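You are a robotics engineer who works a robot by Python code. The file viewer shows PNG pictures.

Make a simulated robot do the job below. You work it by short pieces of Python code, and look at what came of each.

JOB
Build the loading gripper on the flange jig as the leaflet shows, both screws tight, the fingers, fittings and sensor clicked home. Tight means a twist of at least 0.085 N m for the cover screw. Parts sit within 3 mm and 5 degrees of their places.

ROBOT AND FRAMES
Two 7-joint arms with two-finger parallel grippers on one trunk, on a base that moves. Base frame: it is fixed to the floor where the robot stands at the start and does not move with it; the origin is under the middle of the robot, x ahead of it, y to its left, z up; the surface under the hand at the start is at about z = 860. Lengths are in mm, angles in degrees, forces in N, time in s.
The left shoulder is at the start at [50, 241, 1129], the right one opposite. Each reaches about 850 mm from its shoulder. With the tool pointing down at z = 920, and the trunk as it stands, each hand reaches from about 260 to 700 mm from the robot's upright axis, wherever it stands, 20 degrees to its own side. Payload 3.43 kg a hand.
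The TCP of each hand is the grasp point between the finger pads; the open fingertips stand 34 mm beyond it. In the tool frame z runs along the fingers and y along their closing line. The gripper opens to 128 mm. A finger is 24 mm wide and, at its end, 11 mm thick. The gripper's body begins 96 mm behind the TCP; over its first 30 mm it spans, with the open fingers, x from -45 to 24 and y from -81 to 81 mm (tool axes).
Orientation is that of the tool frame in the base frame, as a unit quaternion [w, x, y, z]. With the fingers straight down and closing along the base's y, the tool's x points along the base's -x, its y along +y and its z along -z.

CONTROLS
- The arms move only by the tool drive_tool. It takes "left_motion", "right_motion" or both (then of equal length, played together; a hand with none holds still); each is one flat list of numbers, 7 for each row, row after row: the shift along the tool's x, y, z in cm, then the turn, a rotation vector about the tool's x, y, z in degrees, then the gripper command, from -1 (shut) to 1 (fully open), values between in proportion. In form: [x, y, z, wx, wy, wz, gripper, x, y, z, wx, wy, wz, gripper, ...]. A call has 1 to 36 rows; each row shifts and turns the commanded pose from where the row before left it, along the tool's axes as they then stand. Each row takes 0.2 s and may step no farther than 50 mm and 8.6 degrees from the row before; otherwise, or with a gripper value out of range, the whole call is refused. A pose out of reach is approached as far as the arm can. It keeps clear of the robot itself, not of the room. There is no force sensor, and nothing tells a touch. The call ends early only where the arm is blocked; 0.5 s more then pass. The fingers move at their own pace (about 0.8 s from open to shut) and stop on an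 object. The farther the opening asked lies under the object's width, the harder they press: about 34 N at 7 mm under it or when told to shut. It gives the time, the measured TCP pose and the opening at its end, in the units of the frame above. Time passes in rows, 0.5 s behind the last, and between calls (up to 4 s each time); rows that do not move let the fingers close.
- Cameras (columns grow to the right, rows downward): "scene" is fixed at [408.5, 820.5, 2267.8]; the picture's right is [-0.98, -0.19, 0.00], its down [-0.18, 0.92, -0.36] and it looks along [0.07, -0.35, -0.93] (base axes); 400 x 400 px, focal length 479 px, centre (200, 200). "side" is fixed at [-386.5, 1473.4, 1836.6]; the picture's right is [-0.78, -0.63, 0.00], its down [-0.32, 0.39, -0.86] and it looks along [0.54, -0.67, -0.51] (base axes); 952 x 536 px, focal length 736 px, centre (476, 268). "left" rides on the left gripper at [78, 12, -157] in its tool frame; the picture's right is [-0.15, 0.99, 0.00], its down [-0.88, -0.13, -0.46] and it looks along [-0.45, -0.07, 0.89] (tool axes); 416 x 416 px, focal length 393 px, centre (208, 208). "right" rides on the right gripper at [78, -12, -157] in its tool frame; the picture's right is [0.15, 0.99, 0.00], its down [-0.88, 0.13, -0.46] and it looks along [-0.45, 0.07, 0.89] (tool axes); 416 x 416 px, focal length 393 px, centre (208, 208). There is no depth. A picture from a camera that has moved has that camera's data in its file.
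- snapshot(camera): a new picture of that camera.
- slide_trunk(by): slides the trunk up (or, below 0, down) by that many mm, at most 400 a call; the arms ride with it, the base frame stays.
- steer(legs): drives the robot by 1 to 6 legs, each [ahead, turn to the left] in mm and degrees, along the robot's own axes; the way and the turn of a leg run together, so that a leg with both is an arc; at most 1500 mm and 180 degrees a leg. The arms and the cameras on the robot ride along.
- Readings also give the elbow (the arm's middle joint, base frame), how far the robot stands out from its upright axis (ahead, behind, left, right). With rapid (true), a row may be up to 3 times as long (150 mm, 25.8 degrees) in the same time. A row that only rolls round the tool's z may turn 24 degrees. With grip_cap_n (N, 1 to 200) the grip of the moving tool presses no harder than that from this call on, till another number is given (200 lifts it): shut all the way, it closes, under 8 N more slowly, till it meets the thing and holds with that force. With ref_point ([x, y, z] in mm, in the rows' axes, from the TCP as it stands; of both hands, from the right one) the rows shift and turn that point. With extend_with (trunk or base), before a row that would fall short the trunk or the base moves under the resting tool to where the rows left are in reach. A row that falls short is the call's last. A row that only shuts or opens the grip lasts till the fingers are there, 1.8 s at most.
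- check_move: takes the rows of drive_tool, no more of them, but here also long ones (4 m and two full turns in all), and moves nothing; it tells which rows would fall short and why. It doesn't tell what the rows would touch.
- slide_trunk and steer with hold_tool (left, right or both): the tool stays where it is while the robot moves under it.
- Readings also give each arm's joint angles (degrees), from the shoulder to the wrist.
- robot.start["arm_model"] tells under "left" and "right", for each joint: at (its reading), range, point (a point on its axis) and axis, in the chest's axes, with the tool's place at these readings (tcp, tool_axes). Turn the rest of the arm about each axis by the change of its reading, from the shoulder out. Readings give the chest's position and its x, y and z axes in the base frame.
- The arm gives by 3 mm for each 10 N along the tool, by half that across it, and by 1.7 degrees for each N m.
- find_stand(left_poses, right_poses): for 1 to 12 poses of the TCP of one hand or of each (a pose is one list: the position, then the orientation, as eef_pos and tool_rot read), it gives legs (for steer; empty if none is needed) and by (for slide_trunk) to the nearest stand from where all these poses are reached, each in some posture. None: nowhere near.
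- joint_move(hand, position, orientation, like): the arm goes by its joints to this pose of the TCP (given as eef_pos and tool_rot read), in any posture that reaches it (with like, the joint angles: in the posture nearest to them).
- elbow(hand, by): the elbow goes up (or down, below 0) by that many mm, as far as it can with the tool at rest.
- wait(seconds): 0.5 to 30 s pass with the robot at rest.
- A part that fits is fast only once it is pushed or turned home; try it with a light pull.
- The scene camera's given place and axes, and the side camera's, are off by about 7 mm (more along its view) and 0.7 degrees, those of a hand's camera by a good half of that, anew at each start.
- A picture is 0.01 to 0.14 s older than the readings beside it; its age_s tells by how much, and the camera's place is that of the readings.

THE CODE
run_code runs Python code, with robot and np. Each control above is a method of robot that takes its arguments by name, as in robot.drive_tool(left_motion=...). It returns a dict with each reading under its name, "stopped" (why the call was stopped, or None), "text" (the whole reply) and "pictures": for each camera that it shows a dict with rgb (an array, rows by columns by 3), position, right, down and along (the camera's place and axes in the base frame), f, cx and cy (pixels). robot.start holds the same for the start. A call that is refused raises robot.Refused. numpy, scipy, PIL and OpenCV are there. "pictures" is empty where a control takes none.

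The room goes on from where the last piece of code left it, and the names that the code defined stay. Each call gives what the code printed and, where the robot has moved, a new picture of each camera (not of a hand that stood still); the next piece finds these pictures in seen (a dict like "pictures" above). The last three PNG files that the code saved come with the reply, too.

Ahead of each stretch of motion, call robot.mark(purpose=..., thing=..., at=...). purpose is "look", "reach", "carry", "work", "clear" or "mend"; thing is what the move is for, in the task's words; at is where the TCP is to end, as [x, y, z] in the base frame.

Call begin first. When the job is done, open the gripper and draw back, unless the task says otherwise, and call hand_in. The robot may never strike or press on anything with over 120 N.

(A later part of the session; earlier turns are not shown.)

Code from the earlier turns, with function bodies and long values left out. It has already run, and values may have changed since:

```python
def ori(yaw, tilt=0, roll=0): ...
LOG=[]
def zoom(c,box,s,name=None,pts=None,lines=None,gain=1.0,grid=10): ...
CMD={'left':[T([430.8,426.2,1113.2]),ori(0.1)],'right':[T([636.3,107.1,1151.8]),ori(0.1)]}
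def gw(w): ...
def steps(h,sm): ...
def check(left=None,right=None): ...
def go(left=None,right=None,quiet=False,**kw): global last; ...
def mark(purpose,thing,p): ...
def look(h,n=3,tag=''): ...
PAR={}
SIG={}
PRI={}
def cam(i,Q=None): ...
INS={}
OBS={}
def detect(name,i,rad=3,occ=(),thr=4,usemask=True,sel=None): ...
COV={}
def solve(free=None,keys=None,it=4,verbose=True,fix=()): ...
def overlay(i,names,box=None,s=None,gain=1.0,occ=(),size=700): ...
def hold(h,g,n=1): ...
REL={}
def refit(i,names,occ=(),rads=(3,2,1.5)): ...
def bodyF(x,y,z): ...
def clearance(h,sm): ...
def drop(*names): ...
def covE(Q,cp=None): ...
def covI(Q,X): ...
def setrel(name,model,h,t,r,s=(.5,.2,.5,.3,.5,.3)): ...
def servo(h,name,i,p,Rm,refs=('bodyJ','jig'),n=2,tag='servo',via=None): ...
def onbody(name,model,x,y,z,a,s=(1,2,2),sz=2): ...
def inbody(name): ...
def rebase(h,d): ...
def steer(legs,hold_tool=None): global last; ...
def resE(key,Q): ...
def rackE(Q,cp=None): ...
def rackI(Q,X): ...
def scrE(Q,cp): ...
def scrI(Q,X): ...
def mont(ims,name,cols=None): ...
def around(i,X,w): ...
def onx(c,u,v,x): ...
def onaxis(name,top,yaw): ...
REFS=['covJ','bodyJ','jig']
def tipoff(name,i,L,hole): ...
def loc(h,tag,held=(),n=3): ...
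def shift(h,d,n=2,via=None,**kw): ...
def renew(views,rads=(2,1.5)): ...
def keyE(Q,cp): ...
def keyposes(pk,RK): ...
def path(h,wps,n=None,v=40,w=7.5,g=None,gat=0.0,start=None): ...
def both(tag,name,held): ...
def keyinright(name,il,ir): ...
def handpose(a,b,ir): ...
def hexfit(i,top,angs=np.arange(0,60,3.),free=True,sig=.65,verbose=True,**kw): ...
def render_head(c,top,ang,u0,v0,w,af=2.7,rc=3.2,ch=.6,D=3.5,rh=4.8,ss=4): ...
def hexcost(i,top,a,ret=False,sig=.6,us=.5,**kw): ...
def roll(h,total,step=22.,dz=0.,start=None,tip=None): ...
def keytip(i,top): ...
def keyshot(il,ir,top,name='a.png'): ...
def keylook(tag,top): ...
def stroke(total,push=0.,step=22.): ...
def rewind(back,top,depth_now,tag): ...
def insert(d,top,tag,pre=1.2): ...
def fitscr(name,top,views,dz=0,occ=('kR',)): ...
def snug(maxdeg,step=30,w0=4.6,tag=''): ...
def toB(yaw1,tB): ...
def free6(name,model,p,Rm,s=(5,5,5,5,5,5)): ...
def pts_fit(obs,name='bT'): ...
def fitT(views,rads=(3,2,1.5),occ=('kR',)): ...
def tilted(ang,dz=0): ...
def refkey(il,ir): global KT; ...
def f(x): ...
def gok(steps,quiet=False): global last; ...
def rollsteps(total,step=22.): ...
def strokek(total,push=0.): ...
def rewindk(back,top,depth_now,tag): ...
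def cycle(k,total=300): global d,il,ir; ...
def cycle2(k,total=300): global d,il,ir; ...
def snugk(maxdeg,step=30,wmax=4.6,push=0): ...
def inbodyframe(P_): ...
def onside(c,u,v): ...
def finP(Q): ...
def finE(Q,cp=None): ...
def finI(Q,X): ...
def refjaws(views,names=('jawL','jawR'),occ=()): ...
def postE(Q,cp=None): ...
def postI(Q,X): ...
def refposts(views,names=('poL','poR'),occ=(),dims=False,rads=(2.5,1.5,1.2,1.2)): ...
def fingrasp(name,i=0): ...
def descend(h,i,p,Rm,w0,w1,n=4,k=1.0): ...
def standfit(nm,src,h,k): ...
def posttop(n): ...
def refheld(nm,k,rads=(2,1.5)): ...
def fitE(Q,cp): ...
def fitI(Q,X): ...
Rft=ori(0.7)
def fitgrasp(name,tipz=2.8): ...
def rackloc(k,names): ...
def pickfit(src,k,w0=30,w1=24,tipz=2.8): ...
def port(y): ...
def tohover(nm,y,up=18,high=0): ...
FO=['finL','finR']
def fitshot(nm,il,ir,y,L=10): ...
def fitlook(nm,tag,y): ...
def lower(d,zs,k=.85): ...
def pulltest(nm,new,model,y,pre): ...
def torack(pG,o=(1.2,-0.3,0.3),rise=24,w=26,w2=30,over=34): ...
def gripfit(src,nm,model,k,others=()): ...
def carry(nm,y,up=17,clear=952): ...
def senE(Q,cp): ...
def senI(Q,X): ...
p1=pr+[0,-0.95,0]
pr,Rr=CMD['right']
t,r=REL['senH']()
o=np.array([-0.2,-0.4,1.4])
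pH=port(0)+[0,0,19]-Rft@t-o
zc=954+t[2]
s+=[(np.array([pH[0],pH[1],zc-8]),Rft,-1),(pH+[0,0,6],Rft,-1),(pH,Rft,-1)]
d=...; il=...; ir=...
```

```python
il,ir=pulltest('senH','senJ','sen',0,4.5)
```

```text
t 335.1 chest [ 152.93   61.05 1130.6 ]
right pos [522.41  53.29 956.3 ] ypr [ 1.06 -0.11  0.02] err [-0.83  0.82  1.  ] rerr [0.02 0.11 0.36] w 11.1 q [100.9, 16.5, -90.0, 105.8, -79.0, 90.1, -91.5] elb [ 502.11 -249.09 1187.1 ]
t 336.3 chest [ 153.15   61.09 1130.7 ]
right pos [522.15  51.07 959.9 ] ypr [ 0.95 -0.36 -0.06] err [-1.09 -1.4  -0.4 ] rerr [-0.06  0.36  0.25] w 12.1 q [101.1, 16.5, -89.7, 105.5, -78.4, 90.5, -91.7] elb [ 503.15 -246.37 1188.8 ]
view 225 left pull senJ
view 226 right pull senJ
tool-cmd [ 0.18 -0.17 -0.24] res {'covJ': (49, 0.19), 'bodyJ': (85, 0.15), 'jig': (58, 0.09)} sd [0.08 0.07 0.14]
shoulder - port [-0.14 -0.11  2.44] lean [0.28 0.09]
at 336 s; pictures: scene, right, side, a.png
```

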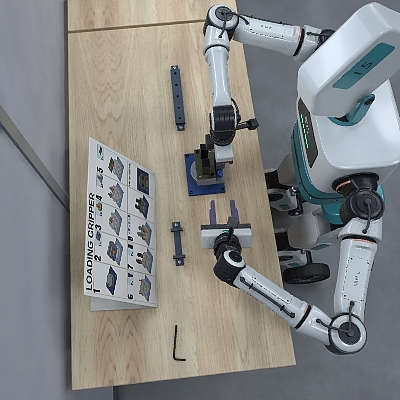

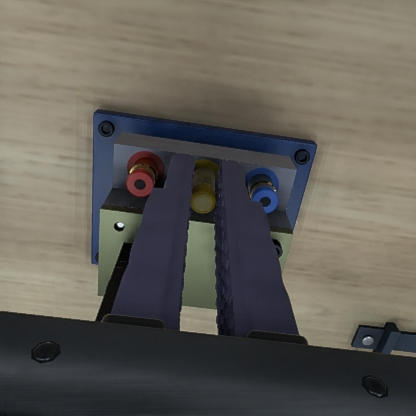

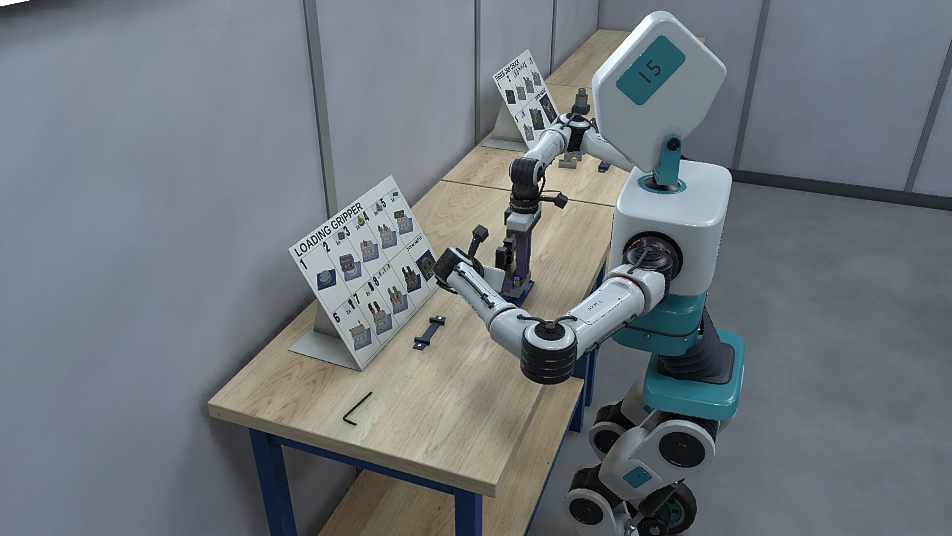

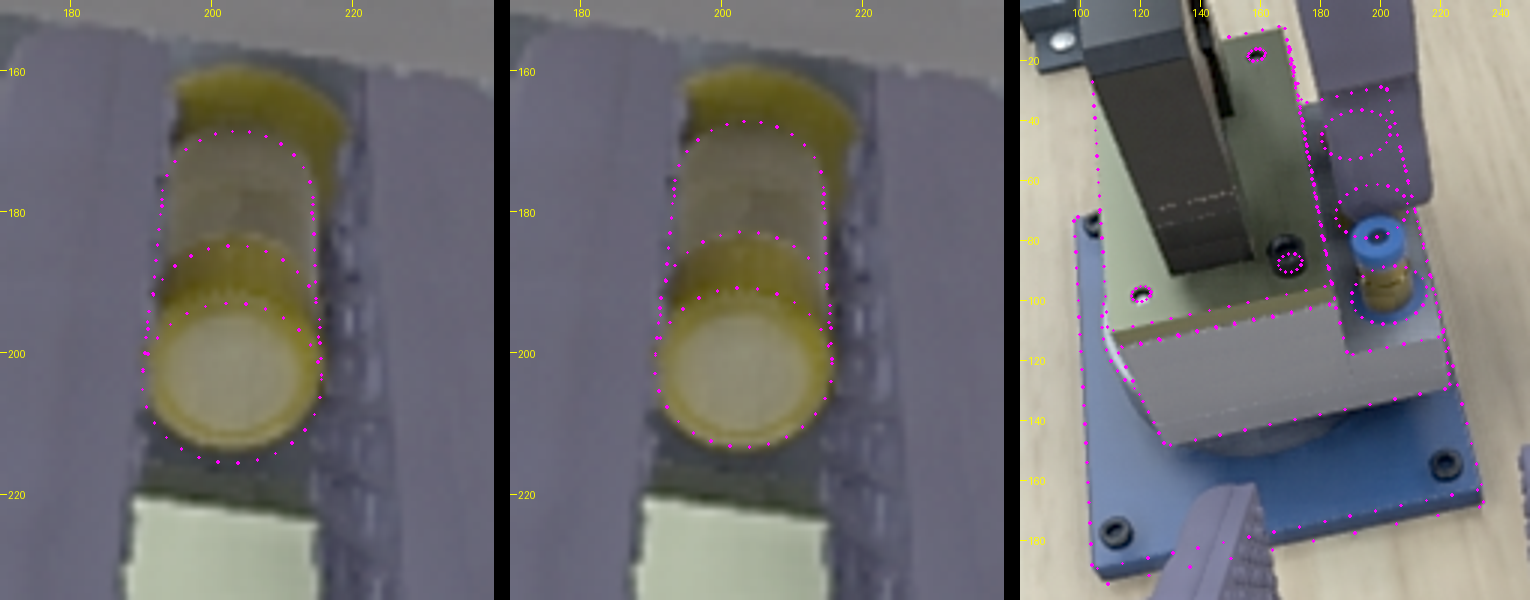

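```python
PLACED=['redJ','blueJ','senJ']
pr,Rr=CMD['right'];pE,RE=np.array([470,-45,1045.]),ori(36,20)
s=hold('right',gw(20),1)+[(pr+[0,0,12],Rr,gw(20)),(pr+[-1,0,30],Rr,gw(20))]
s2=path('right',[(pr+[-16,-8,56],ori(6,3)),(pE,RE)],start=s[-1][:2],v=32,w=7)
s+=[(p,r,gw(20) if j<1 else 1.0) for j,(p,r,g) in enumerate(s2)]
print([(p+34*r[:,2]).round(0).tolist() for p,r,g in s])
r_=check(None,s)
if 'every row' in r_['text']:
    mark('clear','sensor',pE)
    go(None,s,grip_cap_n=200)
    il,ir=both('final','',[])
    for k in (il,ir): refit(k,REFS,FO+PLACED,rads=(4,3,2,1.5))
    mont([zoom(cam(ir),around(ir,bodyF(-10,0,40),130),3.3,gain=1.6,grid=20),zoom(cam(il),(70,0,270,200),4.29,gain=1.5,grid=20)],'a.png')
```

```text
[[523.0, 52.0, 926.0], [523.0, 52.0, 938.0], [522.0, 52.0, 956.0], [517.0, 50.0, 968.0], [508.0, 43.0, 984.0], [499.0, 33.0, 993.0], [492.0, 20.0, 1001.0], [486.0, 5.0, 1007.0], [482.0, -12.0, 1011.0], [480.0, -29.0, 1013.0], [479.0, -38.0, 1013.0]]
right (11, np.float64(20.2), np.float64(6.3))
every row is in reach
t 339.5 chest [ 154.12   62.89 1128.7 ]
right pos [ 470.69  -46.45 1045.9 ] ypr [36.27 19.87  0.08] err [ 0.69 -1.45  0.9 ] rerr [-0.02  0.15  0.3 ] w 127.8 q [106.7, 45.4, -71.6, 137.1, -76.5, 90.7, -121.3] elb [ 423.6 -387.9 1198.1]
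view 227 left final
view 228 right final
view 227 {'covJ': (116, 0.27), 'bodyJ': (131, 0.24), 'jig': (72, 0.2)} dv [-0.39  0.5  -0.09 -0.01 -0.05 -0.08] sd [0.16 0.2  0.24] tool-cmd [ 1.24  1.27 -0.83]
view 228 {'covJ': (98, 0.19), 'bodyJ': (146, 0.13), 'jig': (67, 0.17)} dv [-0.14  0.7   1.63  0.12 -0.02 -0.11] sd [0.21 0.19 0.23] tool-cmd [ 0.27 -0.62  2.02]
at 340 s; pictures: scene, right, side, a.png
```

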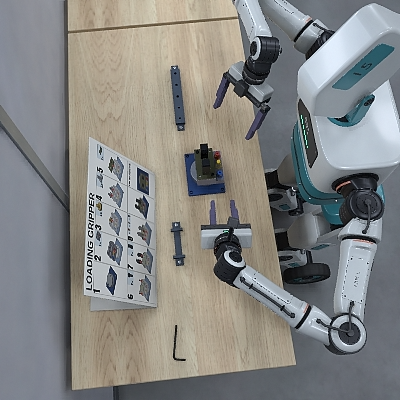

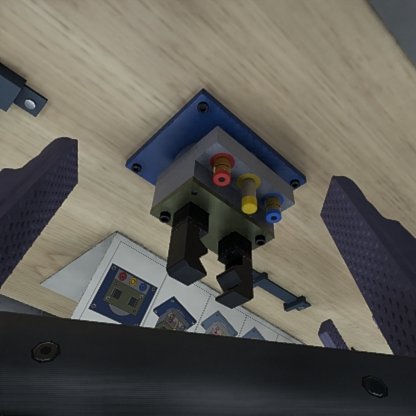

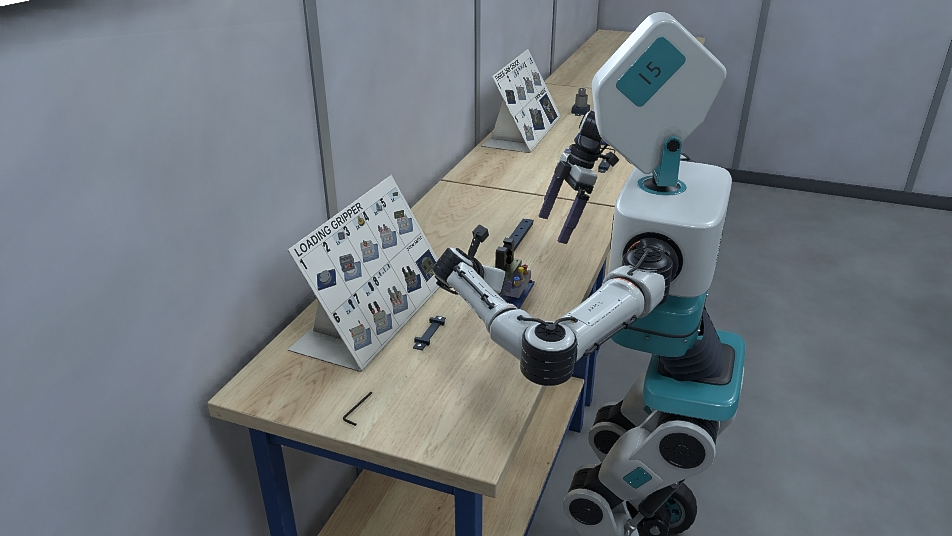

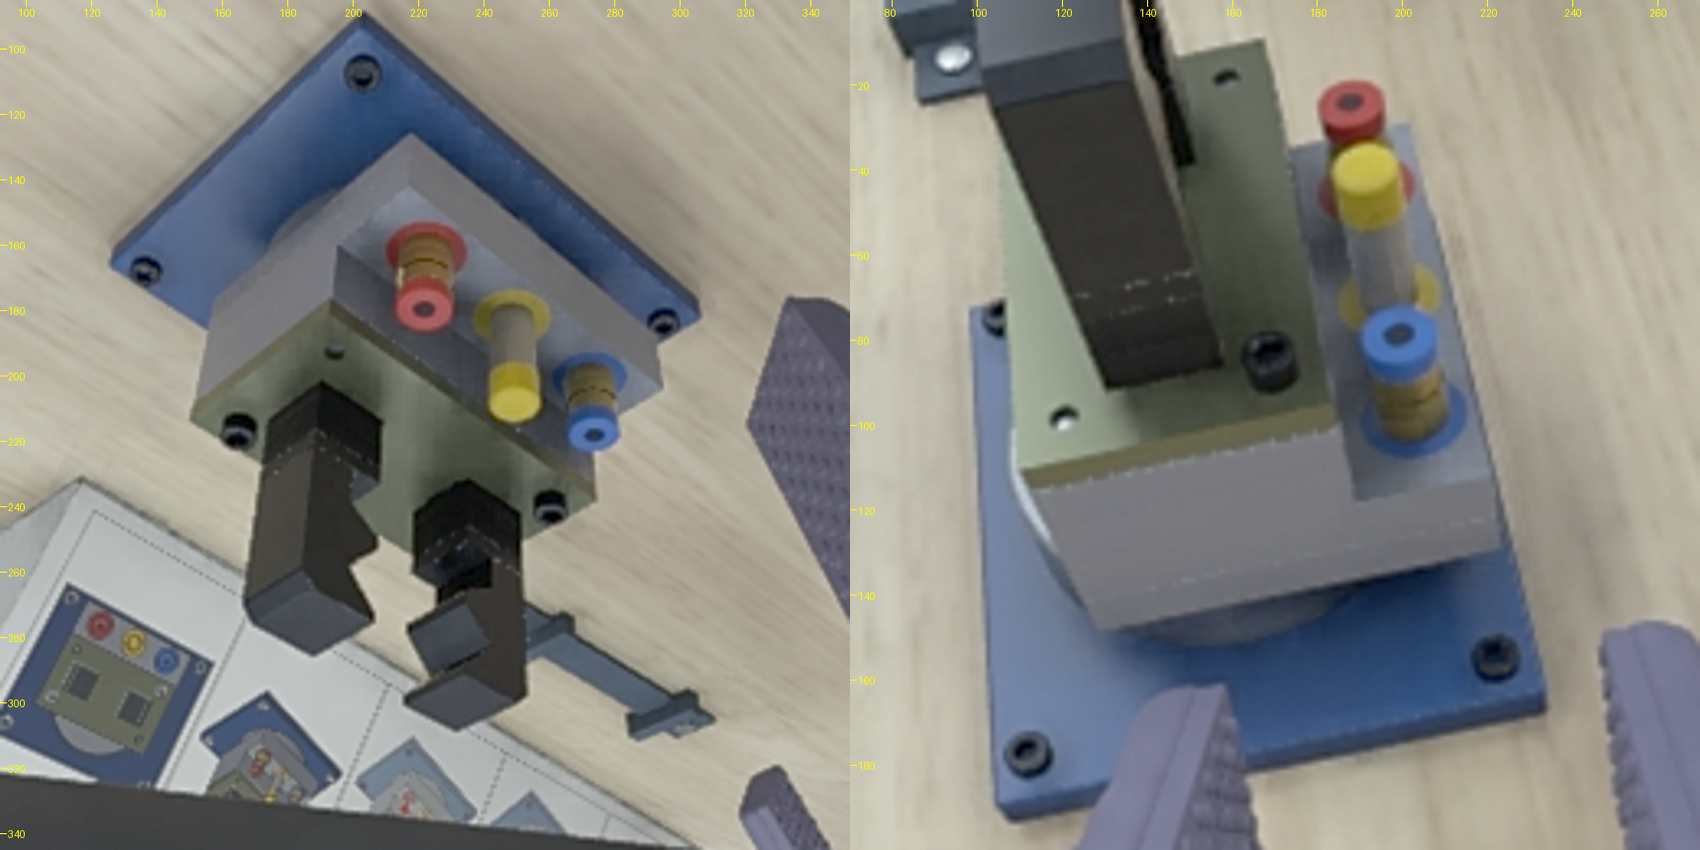

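```python
ALL=FO+PLACED
for n in ALL:
    PRI['p_'+n]=PAR['p_'+n].copy();SIG['p_'+n][:]=[1.5,1.5,2 if n in FO else 1e-3,1.5]
PAR['f_bT'][:]=0;PRI['f_bT'][:]=0
for k in (il,ir):
    for n in ('bodyJ','covJ'): OBS.pop((n,k),None)
for rad in (2.5,1.5,1.2):
    for k in (il,ir):
        detect('bT',k,rad,occ=['cT2']+ALL);detect('cT2',k,rad,occ=ALL);detect('jig',k,rad,occ=['bT','cT2']+ALL)
        for n in ALL: detect(n,k,rad,occ=[o for o in ALL if o!=n]+['cT2'])
    solve(['f_bT','v%d'%il,'v%d'%ir]+['p_'+n for n in ALL],verbose=False)
print('body vs jig',PAR['f_bT'],COV['f_bT'])
a,b=INS['bT'][1](PAR,0)
for n in ALL:
    p,Rm=INS[n][1](PAR,0);print(n,(b.T@(p-a)).round(2),'yaw',round(np.degrees(np.arctan2(*(b.T@Rm)[1::-1,0])),1),COV['p_'+n].round(2))
for nm,xy in (('sA',(-19,40)),('sB',(19,-40))): fitscr(nm,a+b@[xy[0],xy[1],47.9+5.6],(il,ir),0,occ=ALL)
mont([overlay(ir,ALL+['bT','cT2','jig'],gain=1.6,size=860,box=(100,80,340,320)),overlay(il,ALL+['bT','cT2','jig'],gain=1.5,size=860,box=(70,0,270,200))],'a.png')
mont([zoom(cam(112),(310,250,410,350),8,gain=1.6,grid=10),zoom(cam(134),(0,210,100,320),7.3,gain=1.6,grid=10)],'b.png')
```

```text
body vs jig [-0.15 -0.06 -0.83  0.04  0.23 -0.14] [0.13 0.16 0.18 0.09 0.12 0.07]
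finL [ 0.01 27.24 49.66] yaw -90.5 [0.14 0.17 0.37 0.2 ]
finR [  0.04 -26.2   49.62] yaw 90.6 [0.15 0.17 0.38 0.22]
redJ [-41.96 -31.85  21.94] yaw -0.8 [0.13 0.15 0.   0.19]
blueJ [-41.89  32.17  21.91] yaw -0.8 [0.12 0.16 0.   0.19]
senJ [-41.96   0.28  21.71] yaw -0.8 [0.13 0.16 0.   0.19]
sA (227, 228) dxy [0.04 0.51] top over cover 4.85 sd 0.09 [(61, 0.22), (63, 0.22)]
Traceback (most recent call last):
  File "code186", line 16, in <module>
    for nm,xy in (('sA',(-19,40)),('sB',(19,-40))): fitscr(nm,a+b@[xy[0],xy[1],47.9+5.6],(il,ir),0,occ=ALL)
                                                    ~~~~~~^^^^^^^^^^^^^^^^^^^^^^^^^^^^^^^^^^^^^^^^^^^^^^^^^
  File "code102", line 6, in fitscr
    q=PAR['p_'+name];print(name,views,'dxy',q[:2]-top[:2],'top over cover',round(q[3]+PAR['z0'][0]-937.74,2),'sd',COV['p_'+name][3].round(2),[(len(OBS[(name,i)][0]),round(float(np.median(np.abs(resE((name,i),PAR))))*.5,2)) for i in views])
                                                                                                                                                   ~~~^^^^^^^^^^
KeyError: ('sB', 227)
at 340 s; pictures: none, as the robot has not moved
```

```python
drop('sB');fitscr('sB',a+b@[19,-40,47.9+5.6],(ir,),0,occ=ALL)
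mont([overlay(ir,ALL+['bT','cT2','jig'],gain=1.6,size=860,box=(100,80,340,320)),overlay(il,ALL+['bT','cT2','jig'],gain=1.5,size=860,box=(70,0,270,200))],'a.png')
mont([zoom(cam(112),(310,250,410,350),8,gain=1.6,grid=10),zoom(cam(134),(0,210,100,320),7.3,gain=1.6,grid=10)],'b.png')
```

```text
sB (228,) dxy [0.01 0.14] top over cover 5.07 sd 0.35 [(56, 0.25)]
at 340 s; pictures: a.png, b.png
```

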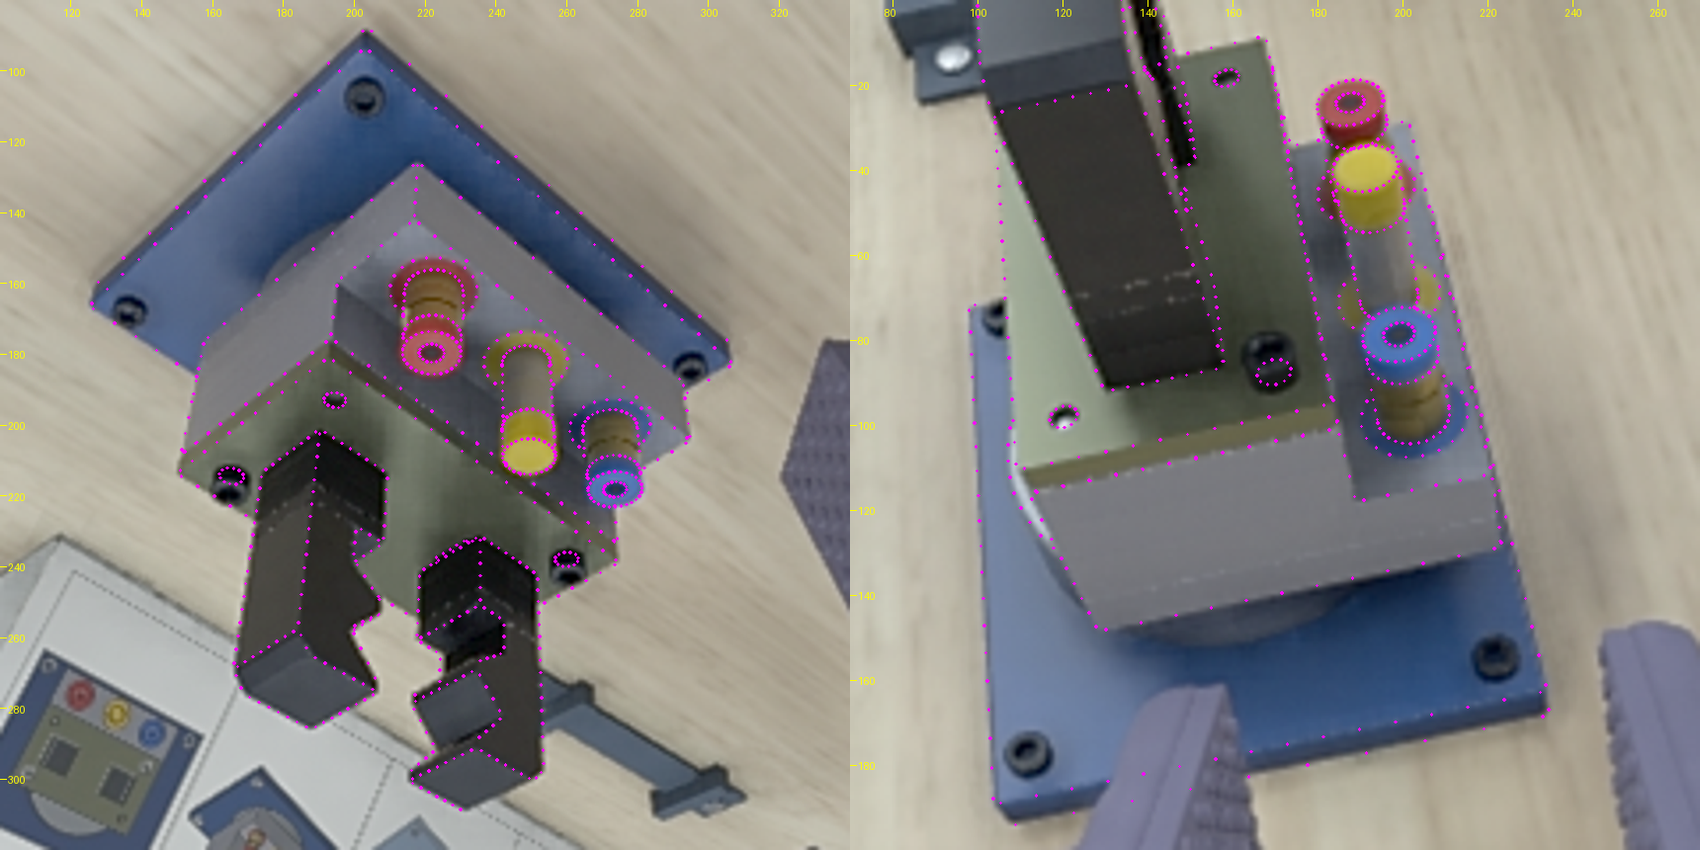

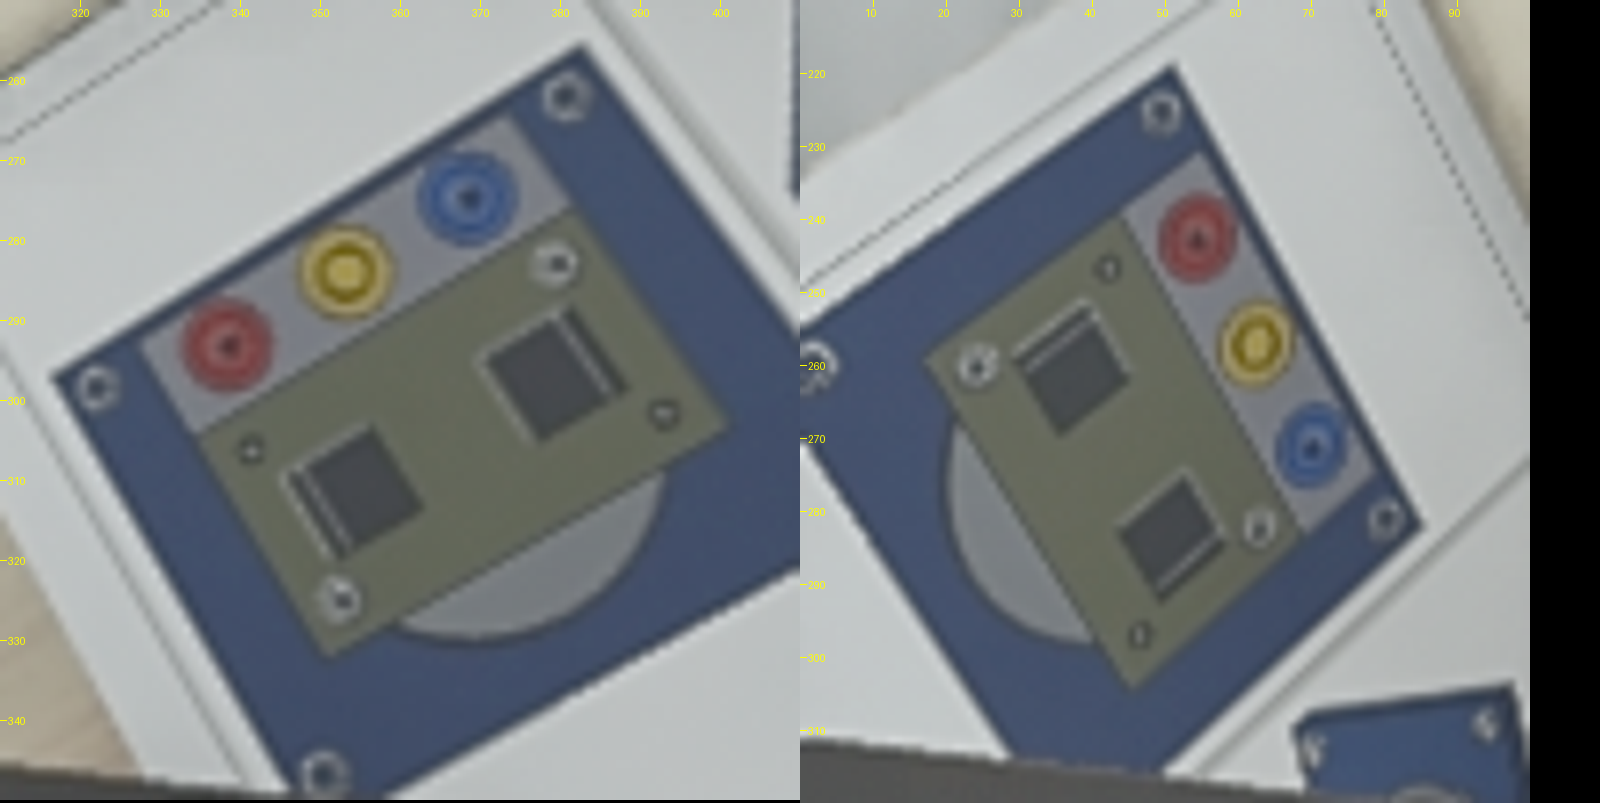

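Request:
hand_in()

```text
Handed in.
```

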